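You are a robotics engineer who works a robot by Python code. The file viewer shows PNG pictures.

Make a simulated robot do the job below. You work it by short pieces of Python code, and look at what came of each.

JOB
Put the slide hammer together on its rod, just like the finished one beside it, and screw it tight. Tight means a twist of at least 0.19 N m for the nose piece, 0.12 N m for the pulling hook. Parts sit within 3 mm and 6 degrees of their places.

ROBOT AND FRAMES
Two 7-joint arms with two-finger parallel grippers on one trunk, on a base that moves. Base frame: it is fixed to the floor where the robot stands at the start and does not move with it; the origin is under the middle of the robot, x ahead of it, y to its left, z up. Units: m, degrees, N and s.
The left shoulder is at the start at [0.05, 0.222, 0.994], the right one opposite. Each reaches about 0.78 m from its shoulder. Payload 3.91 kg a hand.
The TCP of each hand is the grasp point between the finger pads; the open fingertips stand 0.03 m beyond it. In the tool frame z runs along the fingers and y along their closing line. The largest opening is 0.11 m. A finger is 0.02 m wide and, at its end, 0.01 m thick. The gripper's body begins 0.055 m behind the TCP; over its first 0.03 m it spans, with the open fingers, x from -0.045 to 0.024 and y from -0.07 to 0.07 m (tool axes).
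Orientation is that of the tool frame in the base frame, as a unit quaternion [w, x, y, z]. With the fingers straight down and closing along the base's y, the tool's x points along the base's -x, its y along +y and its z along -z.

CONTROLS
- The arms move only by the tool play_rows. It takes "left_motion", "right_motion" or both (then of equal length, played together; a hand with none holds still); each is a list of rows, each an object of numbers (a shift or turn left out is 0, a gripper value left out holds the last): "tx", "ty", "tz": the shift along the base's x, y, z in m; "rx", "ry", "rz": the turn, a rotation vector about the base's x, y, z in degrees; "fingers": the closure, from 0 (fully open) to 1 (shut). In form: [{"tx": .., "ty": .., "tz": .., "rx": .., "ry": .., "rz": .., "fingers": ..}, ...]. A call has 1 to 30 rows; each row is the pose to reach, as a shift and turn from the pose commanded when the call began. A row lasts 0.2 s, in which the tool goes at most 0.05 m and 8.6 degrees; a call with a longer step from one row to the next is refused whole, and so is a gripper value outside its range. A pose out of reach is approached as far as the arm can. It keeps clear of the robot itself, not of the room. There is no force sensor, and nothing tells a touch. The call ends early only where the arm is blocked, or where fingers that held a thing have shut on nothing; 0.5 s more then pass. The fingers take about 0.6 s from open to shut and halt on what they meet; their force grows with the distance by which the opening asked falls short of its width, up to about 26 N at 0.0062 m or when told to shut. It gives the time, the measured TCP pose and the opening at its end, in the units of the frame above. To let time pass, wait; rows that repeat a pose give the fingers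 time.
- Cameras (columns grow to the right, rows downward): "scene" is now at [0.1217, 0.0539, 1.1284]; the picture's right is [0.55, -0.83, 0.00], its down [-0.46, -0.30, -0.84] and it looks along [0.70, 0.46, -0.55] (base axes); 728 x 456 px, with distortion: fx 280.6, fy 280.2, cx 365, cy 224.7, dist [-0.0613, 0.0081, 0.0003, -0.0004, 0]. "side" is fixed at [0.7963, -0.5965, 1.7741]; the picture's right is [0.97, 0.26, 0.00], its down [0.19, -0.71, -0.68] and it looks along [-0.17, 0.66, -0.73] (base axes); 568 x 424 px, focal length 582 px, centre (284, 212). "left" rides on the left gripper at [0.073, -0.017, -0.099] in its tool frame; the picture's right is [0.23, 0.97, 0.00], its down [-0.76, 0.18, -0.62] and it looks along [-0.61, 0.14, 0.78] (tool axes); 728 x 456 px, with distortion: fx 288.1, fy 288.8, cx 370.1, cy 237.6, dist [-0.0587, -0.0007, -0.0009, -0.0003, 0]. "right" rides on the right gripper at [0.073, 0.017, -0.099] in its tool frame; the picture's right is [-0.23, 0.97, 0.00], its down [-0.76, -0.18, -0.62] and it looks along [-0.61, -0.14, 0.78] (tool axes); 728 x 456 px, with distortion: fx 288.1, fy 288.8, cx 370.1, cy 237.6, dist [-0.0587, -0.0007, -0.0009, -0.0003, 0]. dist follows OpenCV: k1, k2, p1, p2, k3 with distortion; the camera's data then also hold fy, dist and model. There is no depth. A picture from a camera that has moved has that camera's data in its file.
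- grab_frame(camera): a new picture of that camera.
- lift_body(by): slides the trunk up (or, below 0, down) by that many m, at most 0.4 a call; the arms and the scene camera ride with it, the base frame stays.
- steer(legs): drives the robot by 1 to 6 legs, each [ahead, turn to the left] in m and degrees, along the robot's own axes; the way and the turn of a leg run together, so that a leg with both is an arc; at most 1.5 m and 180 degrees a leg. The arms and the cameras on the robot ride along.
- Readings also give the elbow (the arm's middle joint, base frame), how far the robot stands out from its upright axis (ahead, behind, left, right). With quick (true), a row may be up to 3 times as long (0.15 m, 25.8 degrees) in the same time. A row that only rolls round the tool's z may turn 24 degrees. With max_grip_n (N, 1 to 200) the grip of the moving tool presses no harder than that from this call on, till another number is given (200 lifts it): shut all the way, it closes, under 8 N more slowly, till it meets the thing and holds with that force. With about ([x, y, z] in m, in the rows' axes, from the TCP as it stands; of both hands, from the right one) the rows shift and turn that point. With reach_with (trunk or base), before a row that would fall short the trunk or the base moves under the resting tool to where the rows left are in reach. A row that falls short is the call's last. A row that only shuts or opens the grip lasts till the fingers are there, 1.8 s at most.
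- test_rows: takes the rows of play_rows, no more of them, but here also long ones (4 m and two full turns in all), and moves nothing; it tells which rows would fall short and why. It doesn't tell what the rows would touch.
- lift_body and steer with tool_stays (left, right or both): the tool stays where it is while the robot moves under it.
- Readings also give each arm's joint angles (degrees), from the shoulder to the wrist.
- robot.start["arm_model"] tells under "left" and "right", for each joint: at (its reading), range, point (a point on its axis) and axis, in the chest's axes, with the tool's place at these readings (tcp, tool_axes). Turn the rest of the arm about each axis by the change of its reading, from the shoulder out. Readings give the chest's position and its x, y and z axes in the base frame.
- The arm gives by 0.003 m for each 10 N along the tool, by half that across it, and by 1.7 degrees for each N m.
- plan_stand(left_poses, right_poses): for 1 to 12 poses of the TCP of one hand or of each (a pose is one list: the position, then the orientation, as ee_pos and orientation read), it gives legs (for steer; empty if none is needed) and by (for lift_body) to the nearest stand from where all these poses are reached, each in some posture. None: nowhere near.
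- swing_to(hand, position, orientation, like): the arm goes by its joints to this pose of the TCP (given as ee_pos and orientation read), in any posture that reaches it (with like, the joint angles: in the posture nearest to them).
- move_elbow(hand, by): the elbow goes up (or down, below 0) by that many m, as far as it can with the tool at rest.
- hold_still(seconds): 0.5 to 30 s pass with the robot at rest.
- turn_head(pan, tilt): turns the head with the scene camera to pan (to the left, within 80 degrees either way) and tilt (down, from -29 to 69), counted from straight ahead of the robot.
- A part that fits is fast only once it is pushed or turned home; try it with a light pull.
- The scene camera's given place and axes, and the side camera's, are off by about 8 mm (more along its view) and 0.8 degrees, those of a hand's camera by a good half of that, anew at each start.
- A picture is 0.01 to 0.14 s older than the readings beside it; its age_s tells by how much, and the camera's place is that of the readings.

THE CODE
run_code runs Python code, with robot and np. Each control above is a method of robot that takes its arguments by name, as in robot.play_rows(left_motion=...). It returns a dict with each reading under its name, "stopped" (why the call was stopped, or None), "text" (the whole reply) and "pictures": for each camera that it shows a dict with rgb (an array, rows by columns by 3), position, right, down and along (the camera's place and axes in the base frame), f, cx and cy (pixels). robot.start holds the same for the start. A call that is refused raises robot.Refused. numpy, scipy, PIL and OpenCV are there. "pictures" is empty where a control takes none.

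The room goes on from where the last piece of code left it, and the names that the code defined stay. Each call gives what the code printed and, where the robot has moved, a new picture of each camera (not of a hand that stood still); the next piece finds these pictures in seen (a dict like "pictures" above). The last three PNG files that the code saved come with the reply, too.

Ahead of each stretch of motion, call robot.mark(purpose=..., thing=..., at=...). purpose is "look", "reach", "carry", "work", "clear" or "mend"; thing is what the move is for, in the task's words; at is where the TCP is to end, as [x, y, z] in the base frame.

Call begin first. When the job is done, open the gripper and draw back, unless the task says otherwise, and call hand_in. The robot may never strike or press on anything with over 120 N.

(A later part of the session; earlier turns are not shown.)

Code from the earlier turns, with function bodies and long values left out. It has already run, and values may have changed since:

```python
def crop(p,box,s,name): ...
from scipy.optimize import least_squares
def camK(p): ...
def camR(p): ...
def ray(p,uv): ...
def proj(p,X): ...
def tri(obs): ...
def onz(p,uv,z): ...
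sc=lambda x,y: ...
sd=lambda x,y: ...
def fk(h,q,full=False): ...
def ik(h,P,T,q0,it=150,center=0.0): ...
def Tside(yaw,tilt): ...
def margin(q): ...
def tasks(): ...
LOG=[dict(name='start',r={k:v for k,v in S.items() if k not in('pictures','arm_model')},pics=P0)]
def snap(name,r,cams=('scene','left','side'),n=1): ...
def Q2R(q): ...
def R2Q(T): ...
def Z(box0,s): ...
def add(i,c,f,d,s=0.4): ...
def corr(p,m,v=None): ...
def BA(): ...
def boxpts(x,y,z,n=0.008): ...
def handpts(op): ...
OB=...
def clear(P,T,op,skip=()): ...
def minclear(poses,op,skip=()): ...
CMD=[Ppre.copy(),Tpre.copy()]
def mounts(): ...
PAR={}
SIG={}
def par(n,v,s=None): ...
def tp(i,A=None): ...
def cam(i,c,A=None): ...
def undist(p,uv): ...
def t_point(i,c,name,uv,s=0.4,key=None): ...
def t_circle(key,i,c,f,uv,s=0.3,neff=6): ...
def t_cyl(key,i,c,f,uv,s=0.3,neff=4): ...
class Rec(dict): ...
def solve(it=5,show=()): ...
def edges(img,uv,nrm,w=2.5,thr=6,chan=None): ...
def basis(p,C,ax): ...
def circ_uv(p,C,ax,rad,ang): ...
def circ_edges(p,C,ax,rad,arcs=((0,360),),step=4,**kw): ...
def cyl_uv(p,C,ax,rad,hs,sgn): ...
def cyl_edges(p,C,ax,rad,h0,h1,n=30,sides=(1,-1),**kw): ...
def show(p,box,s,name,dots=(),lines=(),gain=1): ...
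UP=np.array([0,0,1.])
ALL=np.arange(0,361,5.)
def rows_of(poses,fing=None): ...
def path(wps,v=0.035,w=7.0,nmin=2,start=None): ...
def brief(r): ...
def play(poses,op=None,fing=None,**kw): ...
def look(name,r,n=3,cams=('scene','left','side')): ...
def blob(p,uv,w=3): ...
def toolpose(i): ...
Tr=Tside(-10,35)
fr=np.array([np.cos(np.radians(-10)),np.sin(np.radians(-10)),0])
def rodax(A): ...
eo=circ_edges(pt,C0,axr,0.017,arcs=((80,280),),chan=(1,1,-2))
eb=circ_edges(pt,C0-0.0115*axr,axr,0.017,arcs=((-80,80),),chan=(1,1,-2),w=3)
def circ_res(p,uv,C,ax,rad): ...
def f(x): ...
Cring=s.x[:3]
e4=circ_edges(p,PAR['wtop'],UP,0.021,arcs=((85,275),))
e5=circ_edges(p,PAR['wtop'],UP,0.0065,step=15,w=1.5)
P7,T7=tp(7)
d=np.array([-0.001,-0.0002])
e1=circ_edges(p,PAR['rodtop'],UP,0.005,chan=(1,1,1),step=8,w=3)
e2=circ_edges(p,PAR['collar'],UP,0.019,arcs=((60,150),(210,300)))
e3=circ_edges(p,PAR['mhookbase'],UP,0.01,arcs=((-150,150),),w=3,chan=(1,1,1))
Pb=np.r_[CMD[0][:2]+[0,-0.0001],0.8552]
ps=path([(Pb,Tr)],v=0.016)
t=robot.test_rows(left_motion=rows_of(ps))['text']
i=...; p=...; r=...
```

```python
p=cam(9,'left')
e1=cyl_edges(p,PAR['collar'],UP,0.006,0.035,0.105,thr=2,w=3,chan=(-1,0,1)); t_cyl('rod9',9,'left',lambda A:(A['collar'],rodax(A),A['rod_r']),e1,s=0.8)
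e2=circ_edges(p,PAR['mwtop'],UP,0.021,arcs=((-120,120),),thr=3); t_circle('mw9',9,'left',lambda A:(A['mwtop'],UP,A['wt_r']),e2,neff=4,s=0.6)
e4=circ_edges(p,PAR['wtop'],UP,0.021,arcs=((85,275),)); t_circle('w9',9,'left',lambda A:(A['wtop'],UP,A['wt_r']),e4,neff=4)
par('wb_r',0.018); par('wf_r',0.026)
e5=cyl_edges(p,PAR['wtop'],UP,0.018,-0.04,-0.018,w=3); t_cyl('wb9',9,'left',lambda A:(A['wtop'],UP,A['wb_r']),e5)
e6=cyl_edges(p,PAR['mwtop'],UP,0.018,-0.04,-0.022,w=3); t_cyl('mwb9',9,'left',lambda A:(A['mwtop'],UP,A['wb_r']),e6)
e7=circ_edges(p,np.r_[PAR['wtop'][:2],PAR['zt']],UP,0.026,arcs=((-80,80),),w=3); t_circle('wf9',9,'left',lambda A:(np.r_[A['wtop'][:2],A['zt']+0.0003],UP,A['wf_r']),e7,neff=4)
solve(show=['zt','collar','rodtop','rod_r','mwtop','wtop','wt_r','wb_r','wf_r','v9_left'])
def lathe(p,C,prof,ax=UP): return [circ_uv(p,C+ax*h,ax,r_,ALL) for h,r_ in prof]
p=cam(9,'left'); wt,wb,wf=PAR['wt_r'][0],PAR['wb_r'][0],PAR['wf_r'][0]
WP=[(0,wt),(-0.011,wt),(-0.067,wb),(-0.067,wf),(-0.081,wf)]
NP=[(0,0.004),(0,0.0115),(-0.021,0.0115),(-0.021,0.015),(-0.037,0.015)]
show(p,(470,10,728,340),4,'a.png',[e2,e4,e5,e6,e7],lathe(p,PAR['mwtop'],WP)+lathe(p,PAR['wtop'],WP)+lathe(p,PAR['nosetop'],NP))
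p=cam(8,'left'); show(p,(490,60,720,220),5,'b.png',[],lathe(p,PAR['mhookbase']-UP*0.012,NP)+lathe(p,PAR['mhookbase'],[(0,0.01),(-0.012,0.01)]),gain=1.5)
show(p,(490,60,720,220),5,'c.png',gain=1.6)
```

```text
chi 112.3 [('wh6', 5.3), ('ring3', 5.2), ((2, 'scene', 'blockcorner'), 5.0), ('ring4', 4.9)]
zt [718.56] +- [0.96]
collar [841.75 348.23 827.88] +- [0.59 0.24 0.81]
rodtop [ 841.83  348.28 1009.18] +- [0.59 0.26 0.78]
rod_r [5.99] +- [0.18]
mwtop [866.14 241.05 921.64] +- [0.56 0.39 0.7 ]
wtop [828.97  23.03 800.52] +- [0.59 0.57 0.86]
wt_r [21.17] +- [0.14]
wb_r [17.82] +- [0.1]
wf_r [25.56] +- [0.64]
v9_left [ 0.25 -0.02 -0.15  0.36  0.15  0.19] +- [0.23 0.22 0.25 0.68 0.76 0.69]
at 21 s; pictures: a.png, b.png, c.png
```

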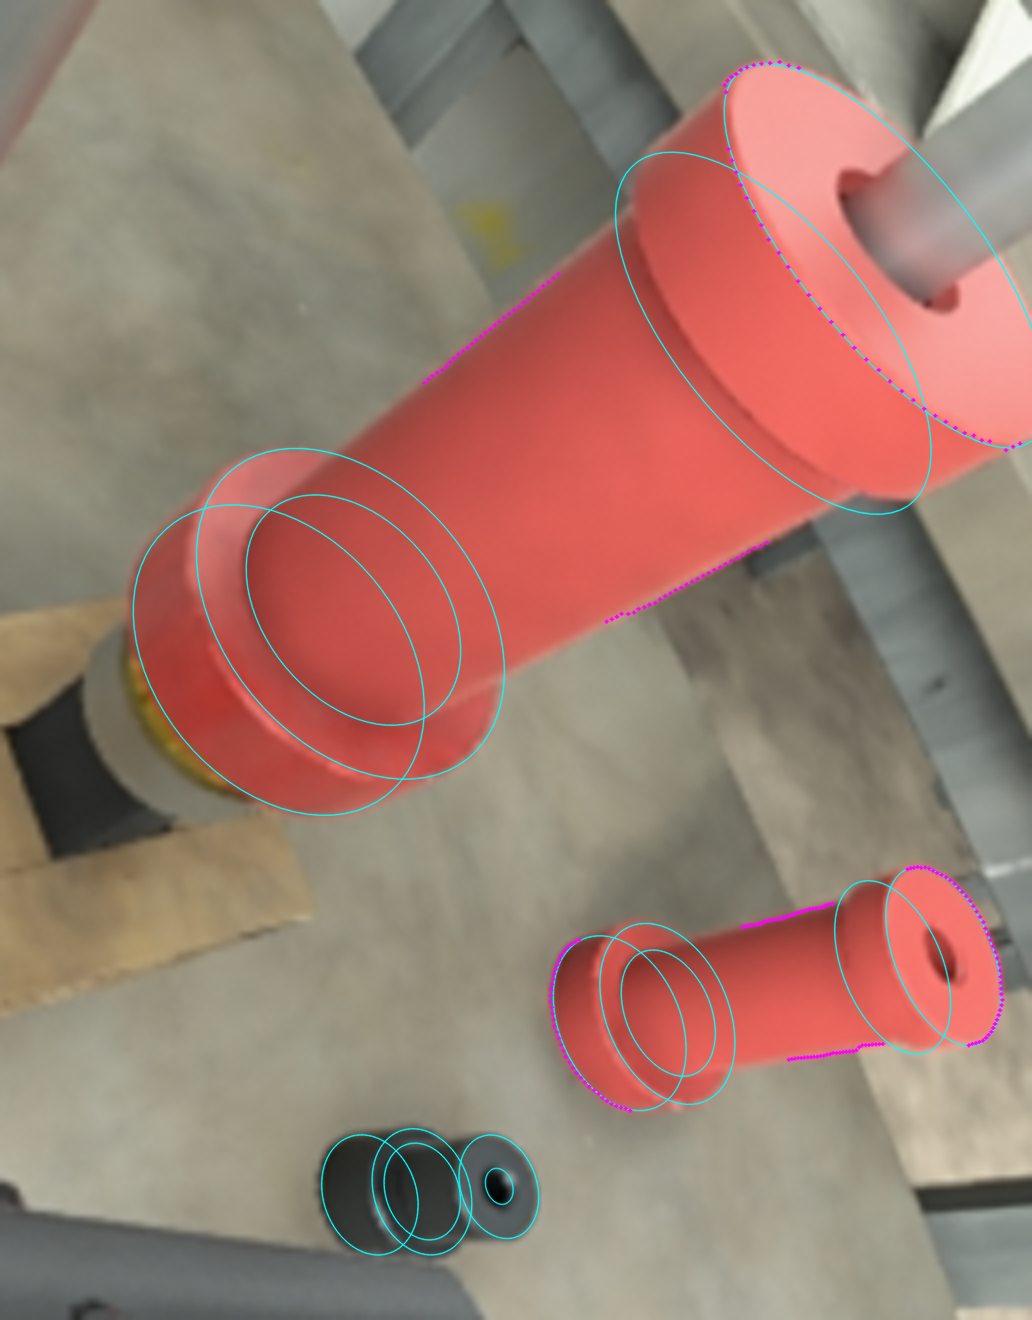

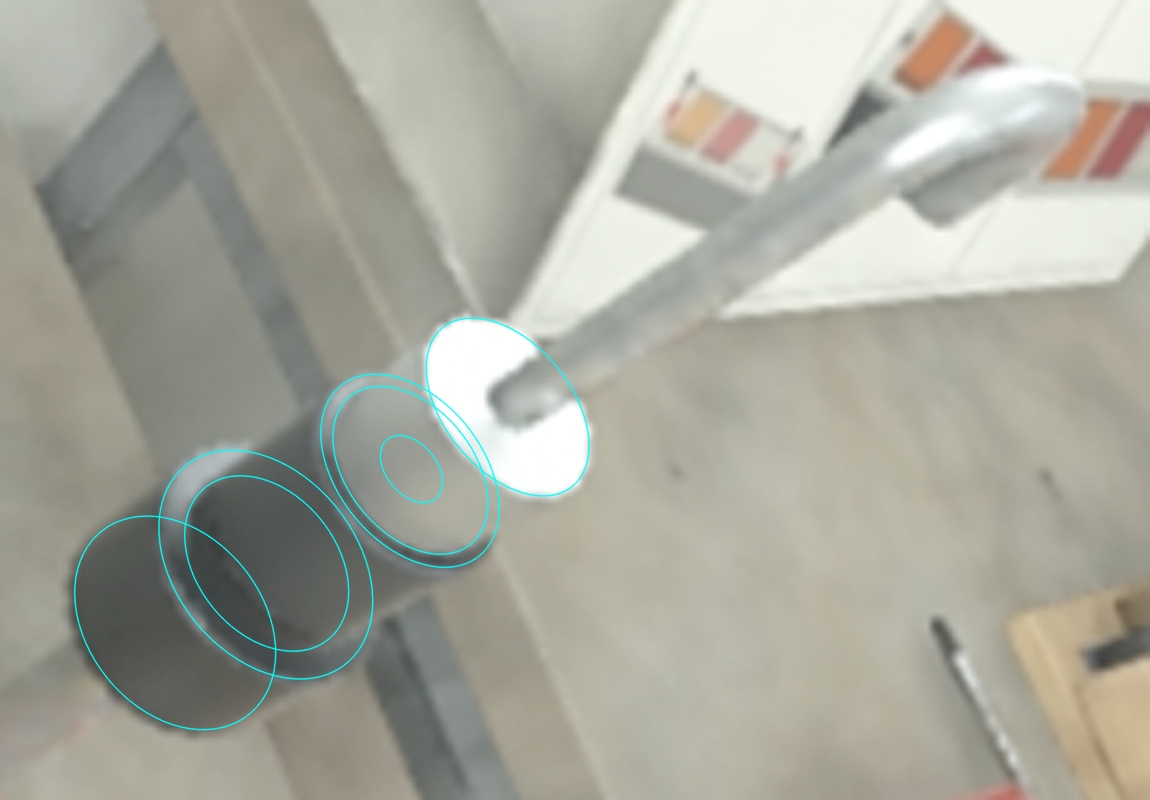

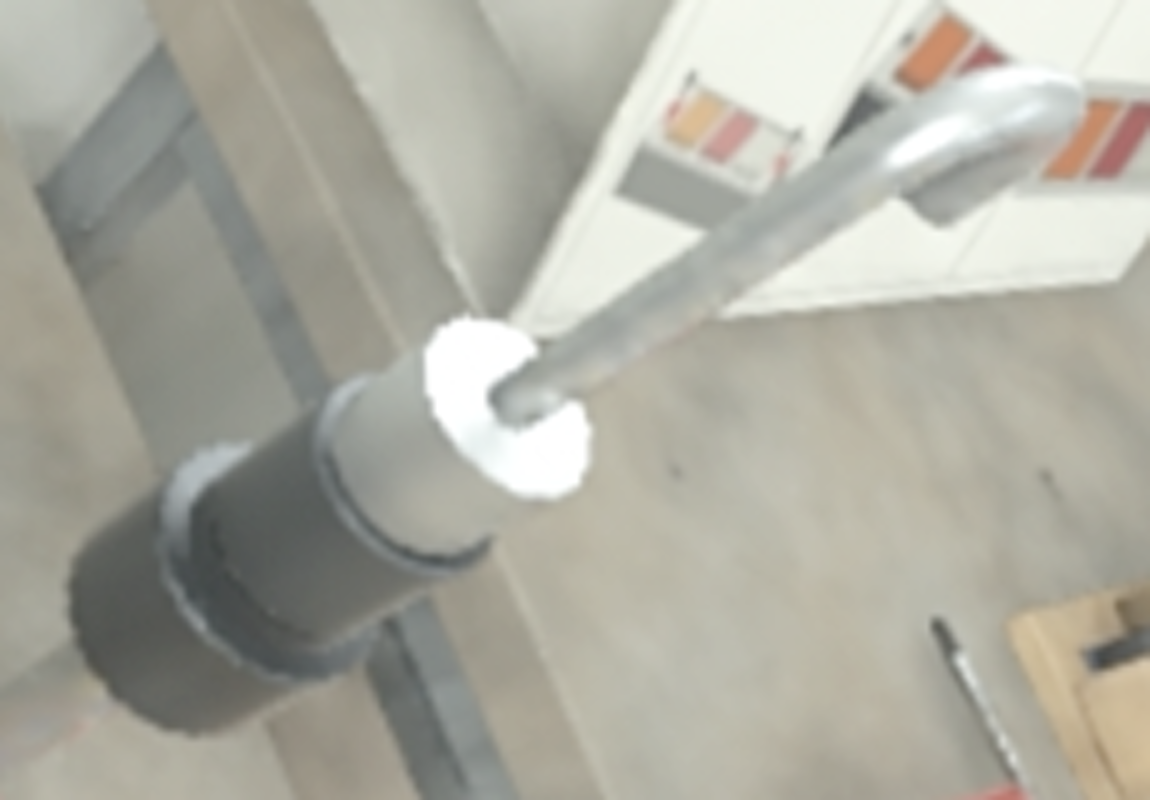

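```python
OB.update({'rod':('c',0.8418,0.3483,0.006,0.79,1.009),'collar':('c',0.8418,0.3483,0.019,0.79,0.828),'mw':('c',0.866,0.241,0.026,0.79,0.922),'mtop':('c',0.866,0.241,0.015,0.79,1.045),'mhook':('c',0.868,0.233,0.012,0.79,1.088),
 'weight':('c',0.829,0.023,0.021,0.72,0.801),'nose':('c',0.786,0.125,0.015,0.72,0.757),'hook':('c',0.71,0.209,0.016,0.72,0.792),'blue':('c',0.697,0.262,0.016,0.72,0.777),'block':('b',0.854,0.294,0.036,0.095,0.791)})
Pw=np.r_[PAR['wtop'][:2],0.7185+0.047]-0.012*Tr[:,2]
Pwpre=Pw-0.05*fr+[0,0,0.03]
ps=path([(CMD[0]-0.05*fr+[0,0,0.012],Tr),([0.745,0.27,0.875],Tr),([0.74,0.07,0.84],Tr),(Pwpre,Tr)])
print(len(ps),minclear(ps,0.065)); t=robot.test_rows(left_motion=rows_of(ps))['text']; print(t)
print(minclear([(Pw,Tr)],0.065))
if t.startswith('every'):
    robot.mark(purpose='clear',thing='yellow ring',at=CMD[0].tolist())
    r=play([(CMD[0],CMD[1])],op=0.062)
    robot.mark(purpose='reach',thing='red sliding weight',at=Pw.tolist())
    r=play(ps); i=look('wpre',r)
    WP=[(0,0.021),(-0.010,0.021),(-0.068,0.018),(-0.068,0.026),(-0.082,0.026)]
    p=cam(i,'left'); show(p,(280,40,480,240),5,'a.png',[],lathe(p,PAR['wtop'],WP))
    p=cam(i,'scene'); show(p,(330,245,430,305),10,'c.png')
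```

```text
14 {'table': 0.057, 'rod': 0.024, 'collar': 0.015, 'mw': 0.05, 'mtop': 0.061, 'mhook': 0.072, 'weight': 0.023, 'nose': 0.043, 'hook': 0.058, 'blue': 0.083, 'block': 0.043}
every row is in reach
{'table': 0.027, 'weight': 0.011, 'nose': 0.019, 'hook': 0.079, 'block': 0.106}
stopped None t 21.7 pos [0.8231, 0.3513, 0.8548] err mm [-1.6 -0.  -0.4] rot err [-0.17 -0.22  0.1 ] open 0.0624 q [15.1, 58.2, -35.2, 95.1, 32.3, -25.2, -149.9] chest [0.2997, 0.0014, 1.1912]
stopped None t 25.0 pos [0.7711, 0.0323, 0.8024] err mm [ 1.1 -1.1  0. ] rot err [-0.21 -0.22 -0.06] open 0.0624 q [9.1, 10.1, -44.8, 96.0, -23.3, -51.9, -133.2] chest [0.2996, 0.0014, 1.1914]
view 10
at 25 s; pictures: scene, left, side, a.png, c.png
```

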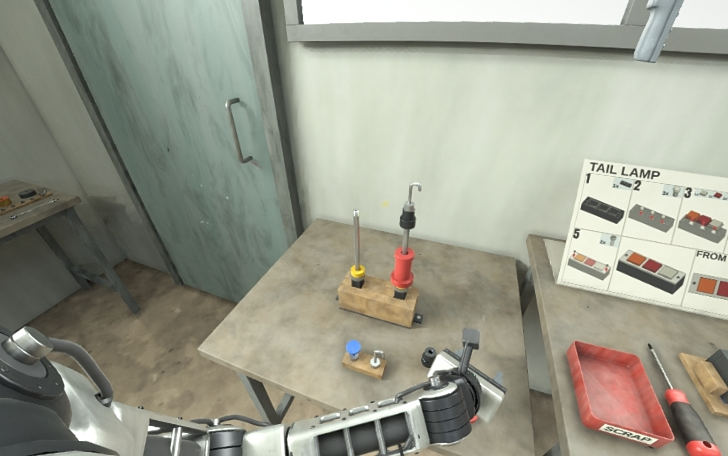

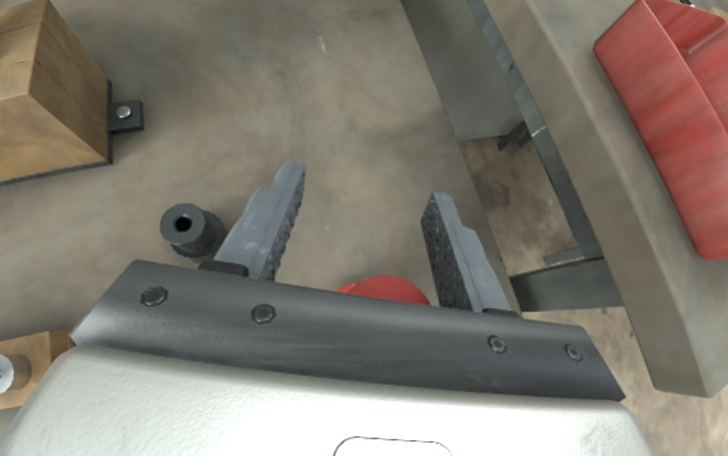

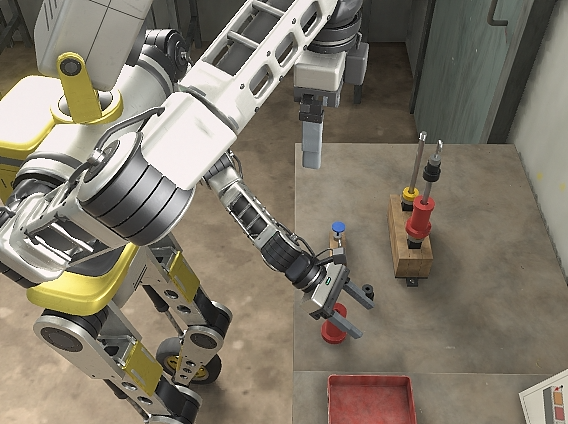

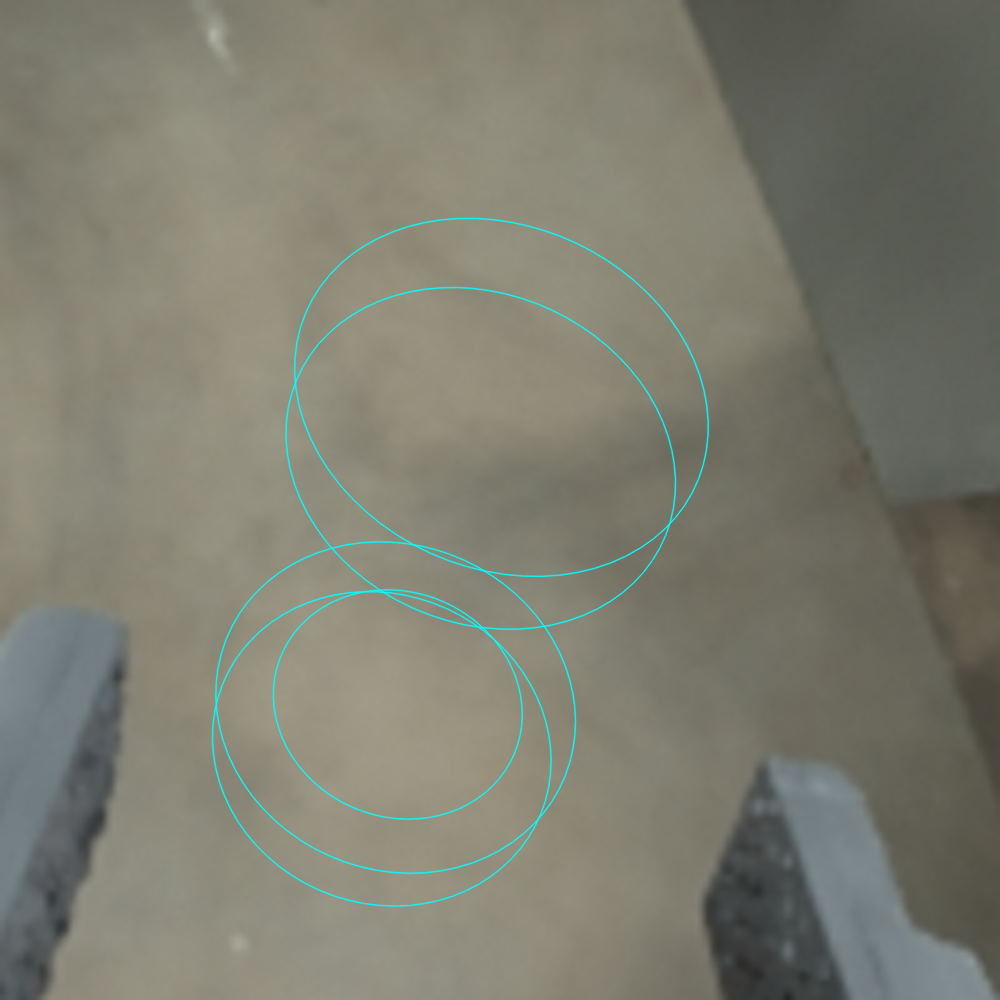

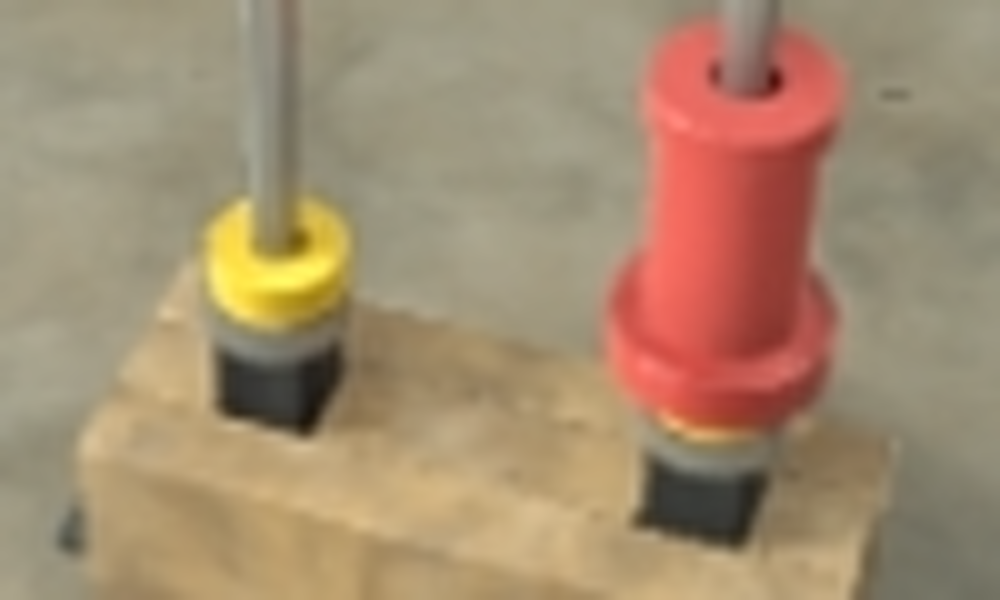

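```python
ps_=cam(10,'side'); show(ps_,(295,240,405,365),8,'a.png',[],lathe(ps_,PAR['wtop'],WP))
p=cam(10,'scene'); show(p,(405,320,525,450),8,'b.png')
g=robot.grab_frame(camera='right'); LOG[10]['pics']['right']=g['pictures']['right']
p=cam(10,'right'); show(p,(320,0,480,160),6,'c.png',[],lathe(p,PAR['wtop'],WP))
```

```text
at 25 s; pictures: a.png, b.png, c.png
```

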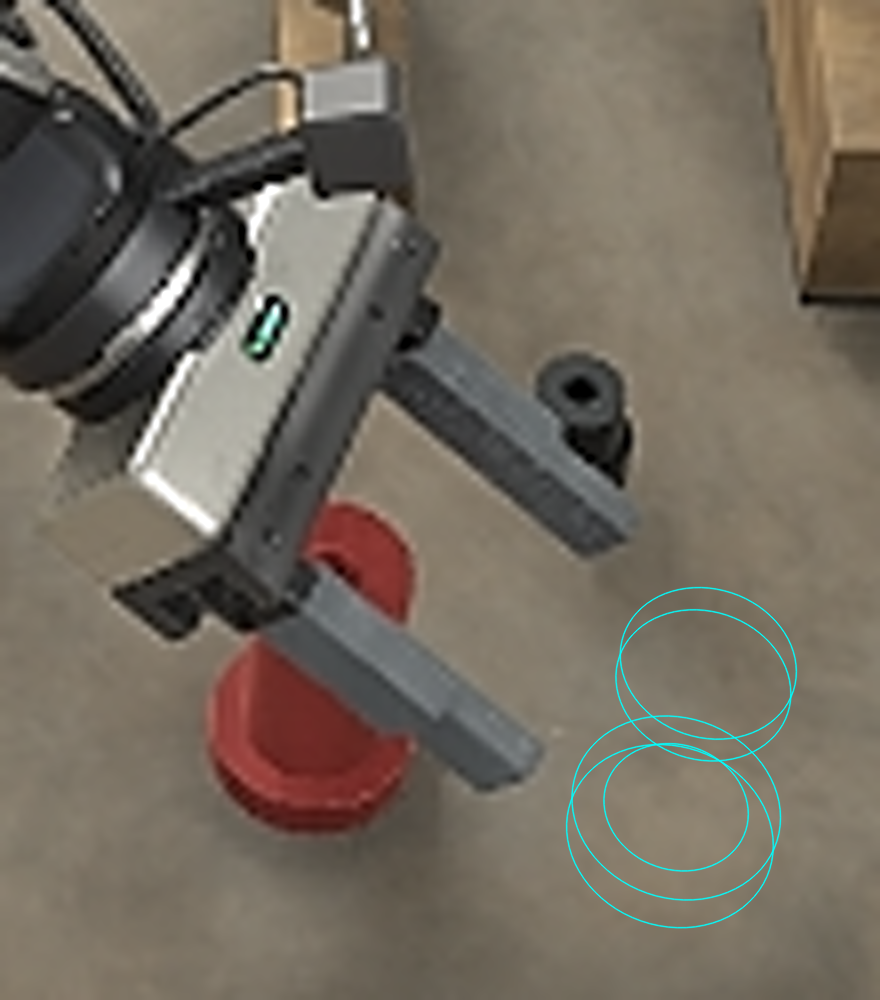

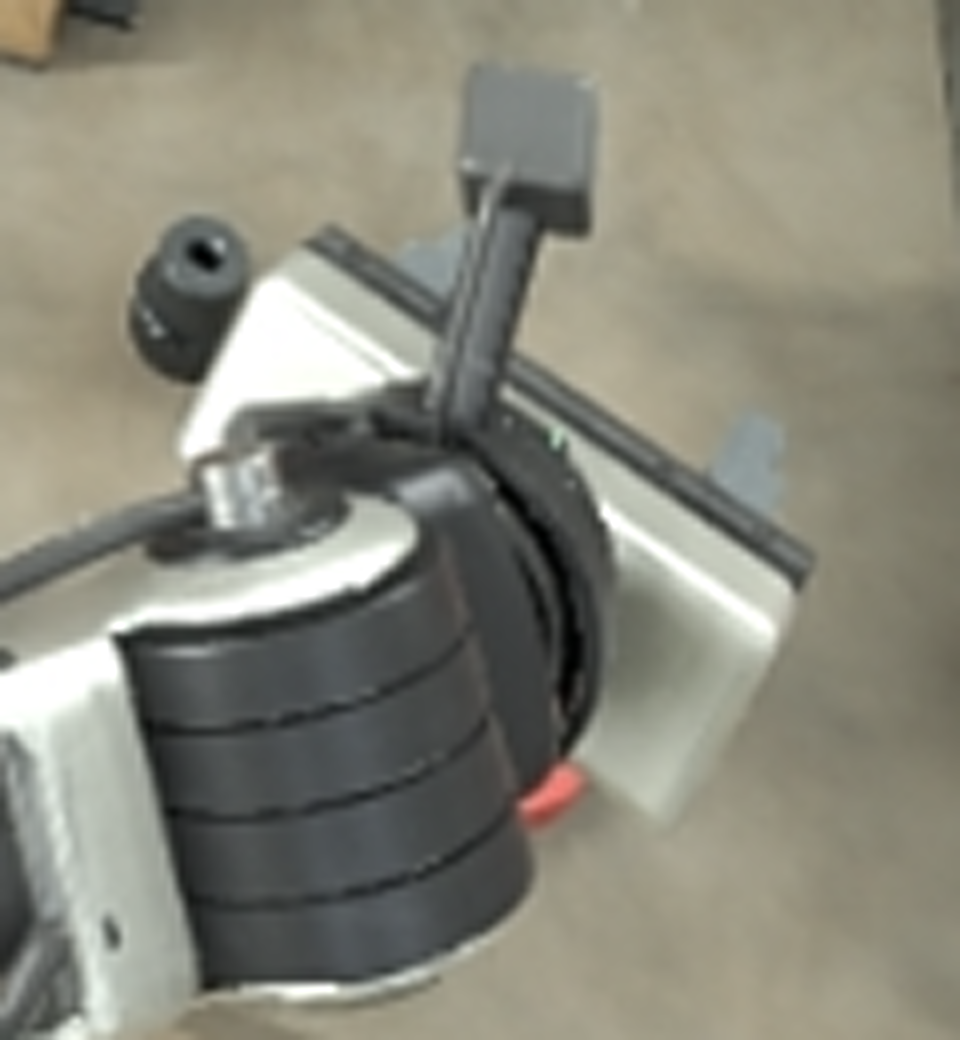

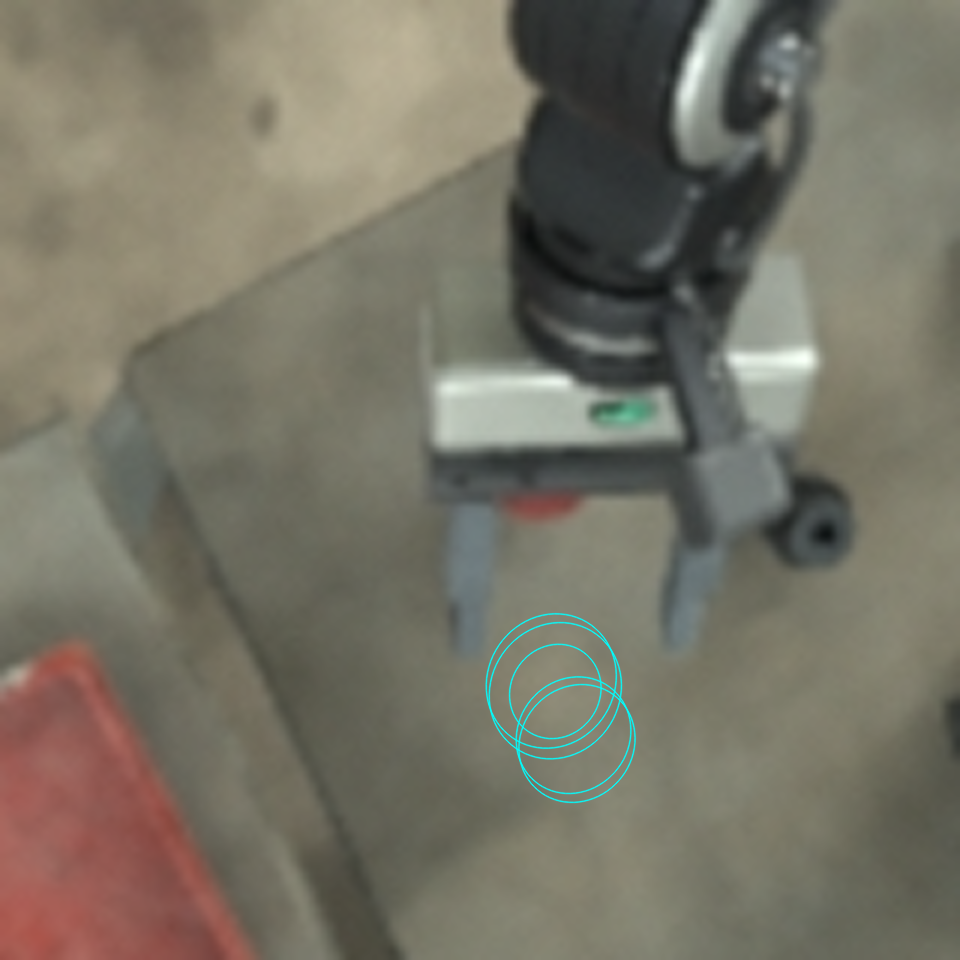

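```python
ps_=cam(10,'side'); Cw=onz(ps_,Z((295,240),8)(330,575),0.8005); print(Cw)
p=cam(10,'left')
RED=(2,-1,-1)
ea=circ_edges(ps_,Cw-UP*0.082,UP,0.026,arcs=((-85,85),),chan=RED); eb_=circ_edges(ps_,Cw,UP,0.021,arcs=((90,170),),chan=RED); ec=circ_edges(p,Cw,UP,0.021,arcs=((120,240),),w=6,chan=RED,thr=25)
f=lambda x:np.r_[circ_res(ps_,ea,np.r_[x,0.7185],UP,0.026),circ_res(ps_,eb_,np.r_[x,0.8005],UP,0.021),circ_res(p,ec,np.r_[x,0.8005],UP,0.021)]*1e3
s=least_squares(f,Cw[:2],loss='soft_l1',f_scale=0.3,x_scale=1e-3); print(s.x,s.fun.std(),len(ea),len(eb_),len(ec)); Cw=np.r_[s.x,0.8005]
print('rel',(Cw-CMD[0])@fr,(Cw-CMD[0])@Tr[:,1],Cw[2]-CMD[0][2])
show(ps_,(295,240,405,365),8,'a.png',[],lathe(ps_,Cw,WP))
show(p,(140,140,520,340),3,'b.png',[ec],lathe(p,Cw,WP)+lathe(p,PAR['nosetop'],NP))
```

```text
[0.7364 0.0252 0.8005]
Traceback (most recent call last):
  File "code25", line 7, in <module>
    s=least_squares(f,Cw[:2],loss='soft_l1',f_scale=0.3,x_scale=1e-3); print(s.x,s.fun.std(),len(ea),len(eb_),len(ec)); Cw=np.r_[s.x,0.8005]
  File "code25", line 6, in <lambda>
    f=lambda x:np.r_[circ_res(ps_,ea,np.r_[x,0.7185],UP,0.026),circ_res(ps_,eb_,np.r_[x,0.8005],UP,0.021),circ_res(p,ec,np.r_[x,0.8005],UP,0.021)]*1e3
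                                                                                                          ~~~~~~~~^^^^^^^^^^^^^^^^^^^^^^^^^^^^^^^
  File "code17", line 25, in circ_res
    v=undist(p,uv)@camR(p); o=p['position']; t=((C-o)@ax)/(v@ax); return np.linalg.norm(o+v*t[:,None]-C,axis=1)-rad
      ~~~~~~^^^^^^
  File "code12", line 36, in undist
    K,d=camK(p); n=cv2.undistortPointsIter(np.asarray(uv,float).reshape(-1,1,2),K,d,None,None,(3,100,1e-10))[:,0]
                   ~~~~~~~~~~~~~~~~~~~~~~~^^^^^^^^^^^^^^^^^^^^^^^^^^^^^^^^^^^^^^^^^^^^^^^^^^^^^^^^^^^^^^^^^^
cv2.error: OpenCV(4.12.0) /io/opencv/modules/calib3d/src/undistort.dispatch.cpp:347: error: (-215:Assertion failed) CV_IS_MAT(_src) && CV_IS_MAT(_dst) && (_src->rows == 1 || _src->cols == 1) && (_dst->rows == 1 || _dst->cols == 1) && _src->cols + _src->rows - 1 == _dst->rows + _dst->cols - 1 && (CV_MAT_TYPE(_src->type) == CV_32FC2 || CV_MAT_TYPE(_src->type) == CV_64FC2) && (CV_MAT_TYPE(_dst->type) == CV_32FC2 || CV_MAT_TYPE(_dst->type) == CV_64FC2) in function 'cvUndistortPointsInternal'
at 25 s; pictures: none, as the robot has not moved
```

```python
f=lambda x:np.r_[circ_res(ps_,ea,np.r_[x,0.7185],UP,0.026),circ_res(ps_,eb_,np.r_[x,0.8005],UP,0.021)]*1e3
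s=least_squares(f,Cw[:2],loss='soft_l1',f_scale=0.3,x_scale=1e-3); print(s.x,s.fun.std(),len(ea),len(eb_)); Cw=np.r_[s.x,0.8005]
print('rel',(Cw-CMD[0])@fr,(Cw-CMD[0])@Tr[:,1],Cw[2]-CMD[0][2])
show(ps_,(295,240,405,365),8,'a.png',[ea,eb_],lathe(ps_,Cw,WP))
show(p,(140,140,520,340),3,'b.png',[],lathe(p,Cw,WP)+lathe(p,PAR['nosetop'],NP))
pp=cam(10,'scene'); show(pp,(405,320,525,450),6,'c.png',[],lathe(pp,Cw,WP))
```

```text
[0.7348 0.0269] 0.6774527336487906 43 20
rel -0.03358509033029306 0.012541287785767795 -0.001882917236212811
at 25 s; pictures: a.png, b.png, c.png
```

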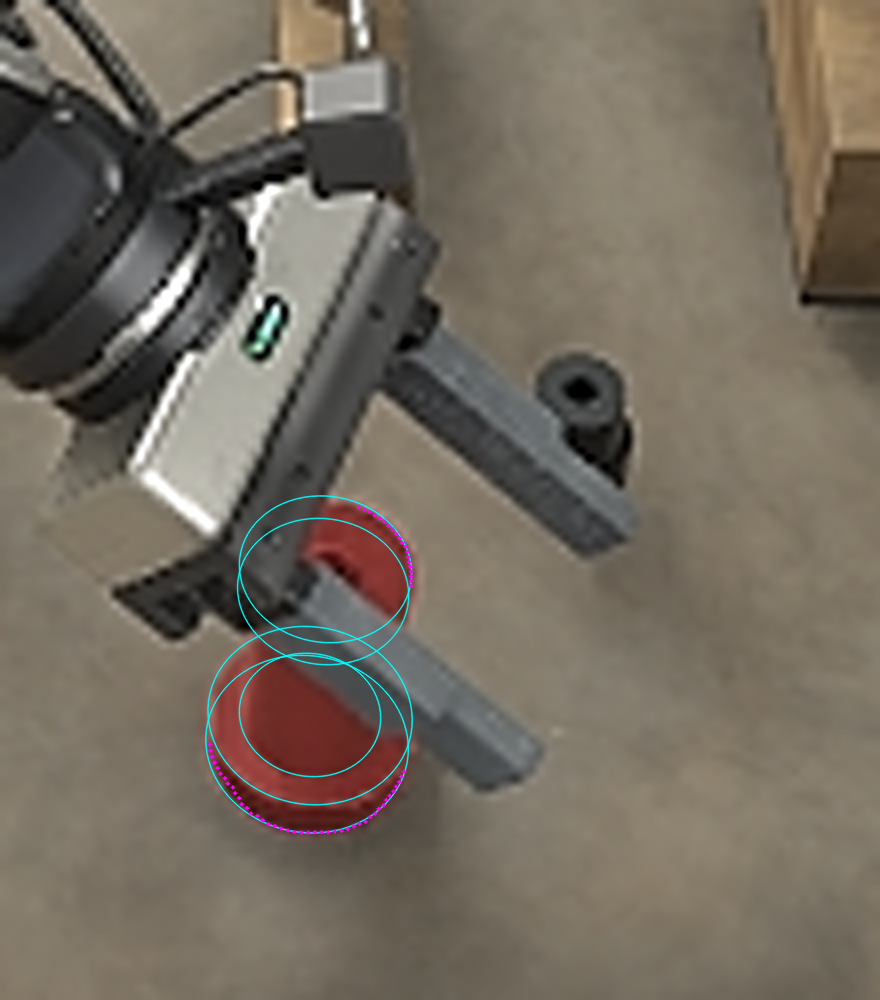

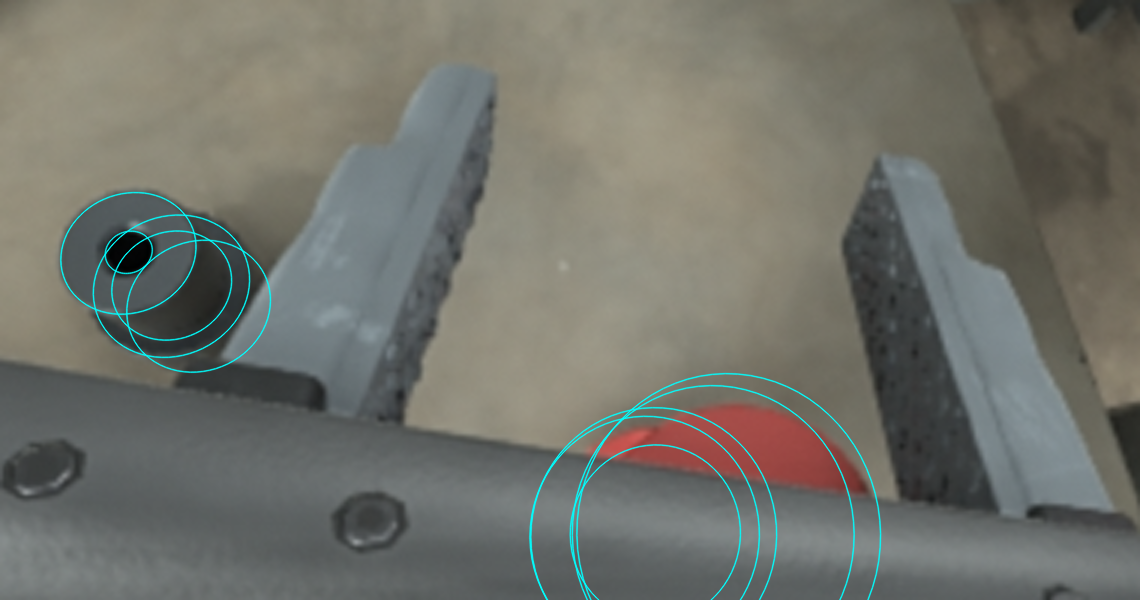

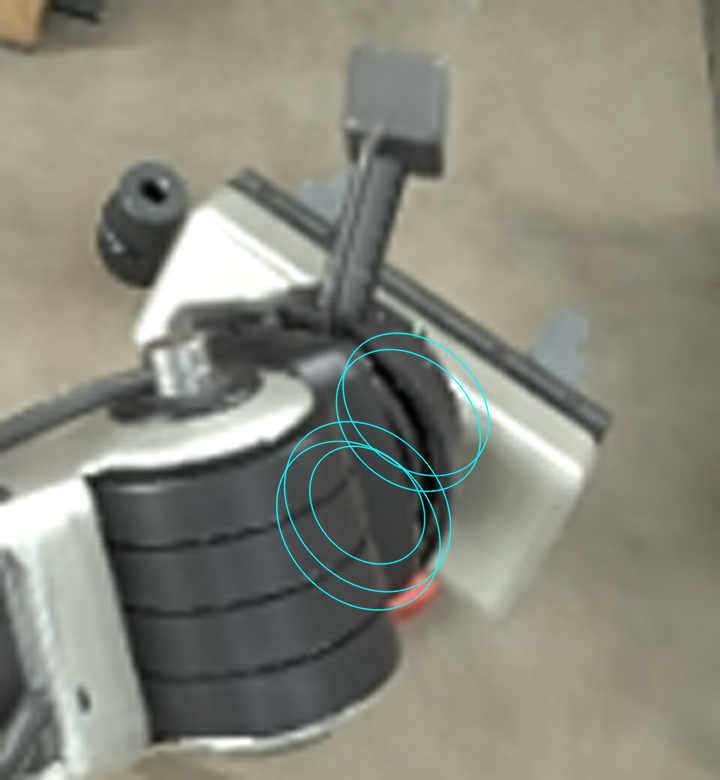

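```python
g=robot.grab_frame(camera='left')['pictures']['left']['rgb']
red=lambda im:((im[:,:,0].astype(int)-im[:,:,1])>50)[260:320,320:450].sum()
print(red(g),red(LOG[10]['pics']['left']['rgb']))
p=cam(10,'left'); par('nt_r',0.012); par('nh_r',0.004)
e1=circ_edges(p,PAR['nosetop'],UP,0.012,arcs=((85,275),),chan=(-1,-1,-1)); t_circle('n10',10,'left',lambda A:(A['nosetop'],UP,A['nt_r']),e1,neff=4)
e2=circ_edges(p,PAR['nosetop'],UP,0.004,step=12,chan=(-1,-1,-1)); t_circle('nh10',10,'left',lambda A:(A['nosetop'],UP,A['nh_r']),e2,neff=4)
Cw=np.array([0.7322,0.0258,0.8005]); Pw=np.r_[Cw[:2],0.7185+0.047]-0.012*Tr[:,2]
if abs(red(g)-red(LOG[10]['pics']['left']['rgb']))<60:
    ps=path([(CMD[0]-0.02*fr+0.012*Tr[:,1]+[0,0,0.004],Tr),(Pw-0.006*fr+[0,0,0.008],Tr)],v=0.016)
    robot.mark(purpose='mend',thing='red sliding weight',at=Pw.tolist())
    r=play(ps,fing=[1-0.075/0.11]*len(ps)); i=look('wpre2',r)
    p=cam(i,'left'); show(p,(260,60,520,320),4,'a.png',[],lathe(p,Cw,WP))
```

```text
1462 1460
stopped None t 26.5 pos [0.7165, 0.028, 0.7809] err mm [-0.1 -0.5  0.5] rot err [0.22 0.1  0.15] open 0.0755 q [1.2, 11.5, -47.5, 99.9, -31.6, -51.6, -128.2] chest [0.2996, 0.0014, 1.1914]
view 11
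at 27 s; pictures: scene, left, side, a.png
```

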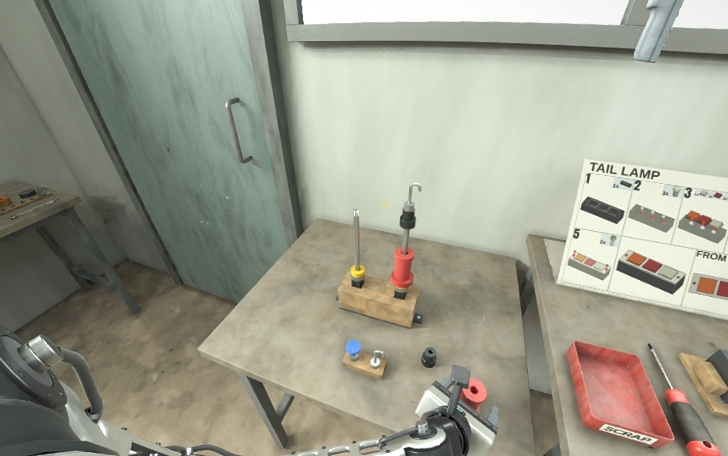

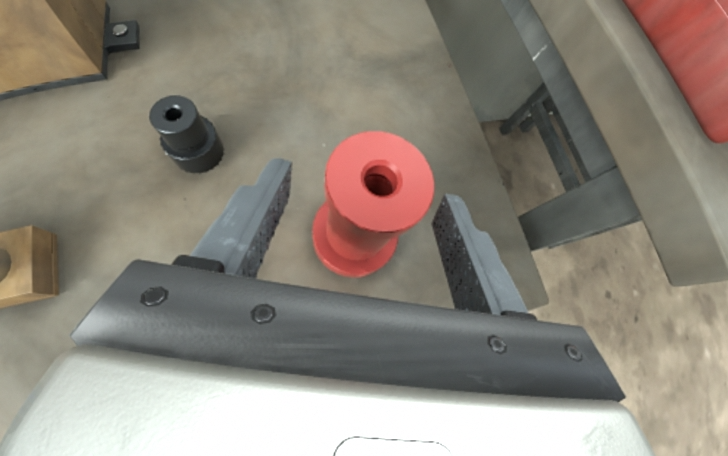

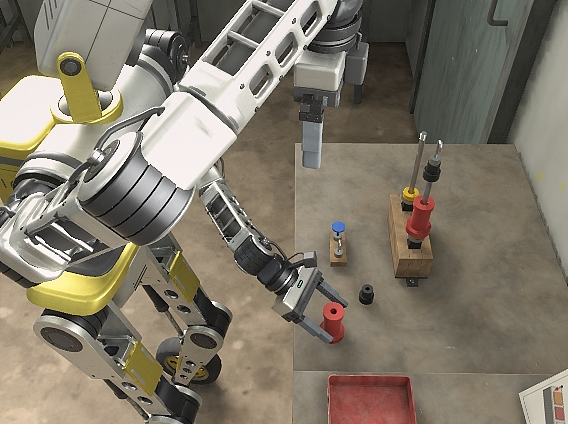

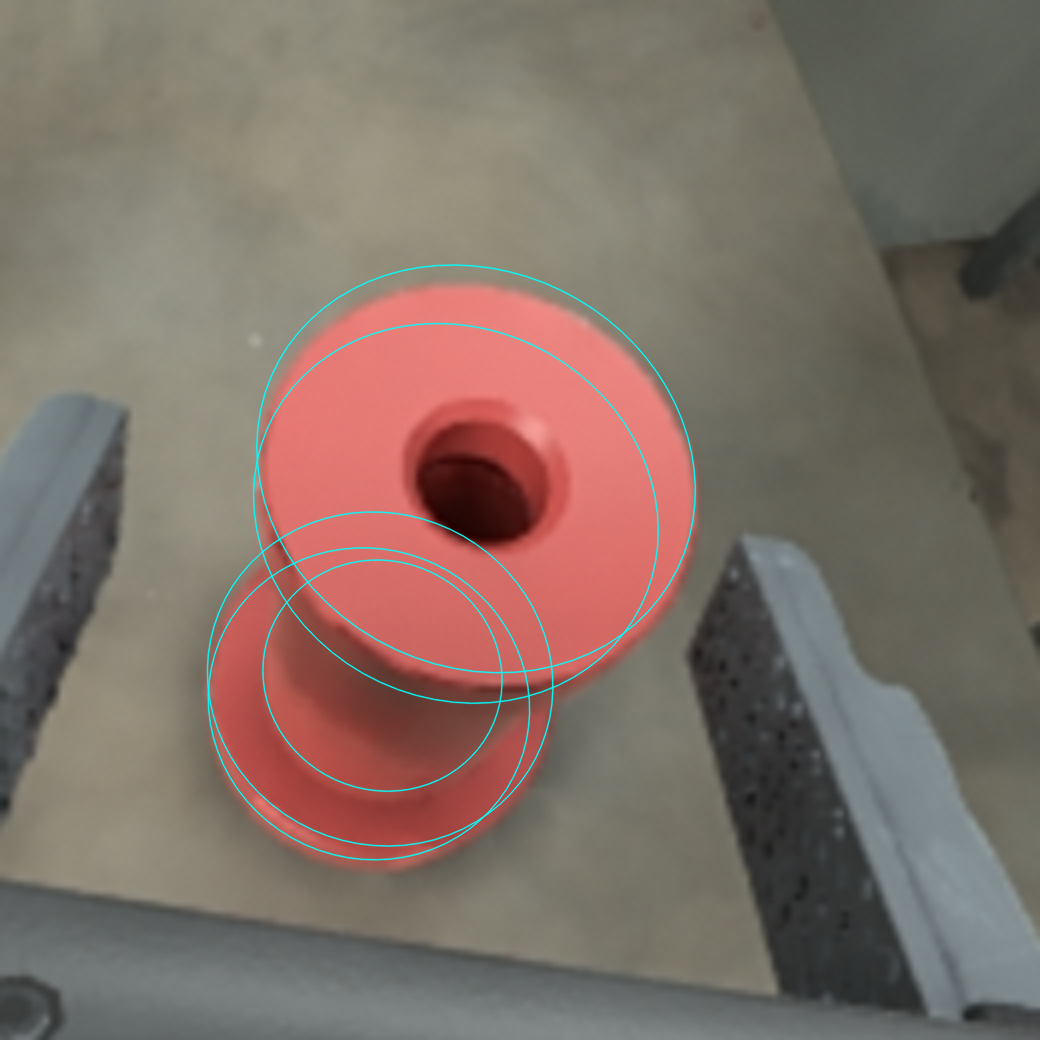

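```python
p=cam(11,'left'); Cw=onz(p,Z((260,60),4)(487,476),0.8005); par('w2',Cw[:2])
w2=lambda A,h=0:np.r_[A['w2'],A['wtop'][2]+h]
e1=circ_edges(p,Cw,UP,0.021,arcs=((85,275),),chan=RED); t_circle('w11',11,'left',lambda A:(w2(A,-0.0005),UP,A['wt_r']),e1)
e2=circ_edges(p,Cw-0.082*UP,UP,0.026,arcs=((-60,60),),chan=RED); t_circle('wf11',11,'left',lambda A:(np.r_[A['w2'],A['zt']+0.0005],UP,A['wf_r']),e2,neff=4)
e3=circ_edges(p,PAR['nosetop'],UP,0.012,arcs=((85,275),),chan=(-1,-1,-1)); t_circle('n11',11,'left',lambda A:(A['nosetop'],UP,A['nt_r']),e3,neff=4)
e4=circ_edges(p,PAR['nosetop'],UP,0.004,step=12,chan=(-1,-1,-1)); t_circle('nh11',11,'left',lambda A:(A['nosetop'],UP,A['nh_r']),e4,neff=4)
par('nb_r',0.015)
e5=circ_edges(p,np.r_[PAR['nosetop'][:2],PAR['zt']],UP,0.015,arcs=((-80,80),),chan=(-1,-1,-1)); t_circle('nb11',11,'left',lambda A:(np.r_[A['nosetop'][:2],A['zt']+0.0003],UP,A['nb_r']),e5,neff=4)
solve(show=['zt','w2','wtop','wt_r','wf_r','nosetop','nt_r','nh_r','nb_r','rodtop','v10_left','v11_left'])
p=cam(11,'left'); show(p,(135,80,245,190),9,'b.png',[e3,e4,e5],gain=1.5)
P11,T11=tp(11)
Pw=np.r_[PAR['w2'],0.7185+0.047]-0.012*Tr[:,2]-np.r_[(P11-CMD[0])[:2],0]; print(Pw)
robot.mark(purpose='reach',thing='red sliding weight',at=Pw.tolist())
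r=play(path([(Pw,Tr)],v=0.015),op=0.058)
r=play([(Pw,Tr)],fing=[1.0]); i=look('wgrip',r)
p=cam(i,'left'); show(p,(260,60,520,320),4,'a.png',[],lathe(p,w2(PAR),WP))
```

```text
chi 126.3 [('wh6', 5.8), ('ring4', 5.0), ((2, 'scene', 'blockcorner'), 5.0), ('ring3', 4.8)]
zt [718.45] +- [0.75]
w2 [730.93  25.62] +- [0.59 0.33]
wtop [829.11  22.79 800.12] +- [0.56 0.44 0.74]
wt_r [21.09] +- [0.11]
wf_r [25.89] +- [0.27]
nosetop [786.64 125.04 755.6 ] +- [0.55 0.26 0.73]
nt_r [12.12] +- [0.11]
nh_r [4.13] +- [0.08]
nb_r [15.36] +- [0.25]
rodtop [ 842.02  348.19 1008.91] +- [0.56 0.25 0.75]
v10_left [-0.08 -0.19 -0.13 -0.15  0.06  0.03] +- [0.23 0.23 0.28 0.78 0.78 0.78]
v11_left [ 0.14  0.17  0.28  0.08 -0.09 -0.01] +- [0.24 0.23 0.25 0.75 0.77 0.77]
[0.7211 0.0274 0.7724]
stopped None t 27.4 pos [0.7213, 0.0273, 0.7723] err mm [ 0.2 -0.1 -0.1] rot err [-0.16 -0.12  0.09] open 0.0577 q [1.7, 10.9, -47.4, 97.3, -32.4, -49.6, -126.8] chest [0.2996, 0.0014, 1.1914]
stopped None t 27.9 pos [0.7214, 0.0273, 0.7723] err mm [ 0.3 -0.1 -0.1] rot err [-0.04  0.02  0.15] open 0.0358 q [1.8, 10.9, -47.4, 97.3, -32.3, -49.8, -126.9] chest [0.2997, 0.0014, 1.1914]
view 12
at 28 s; pictures: scene, left, side, b.png, a.png
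```

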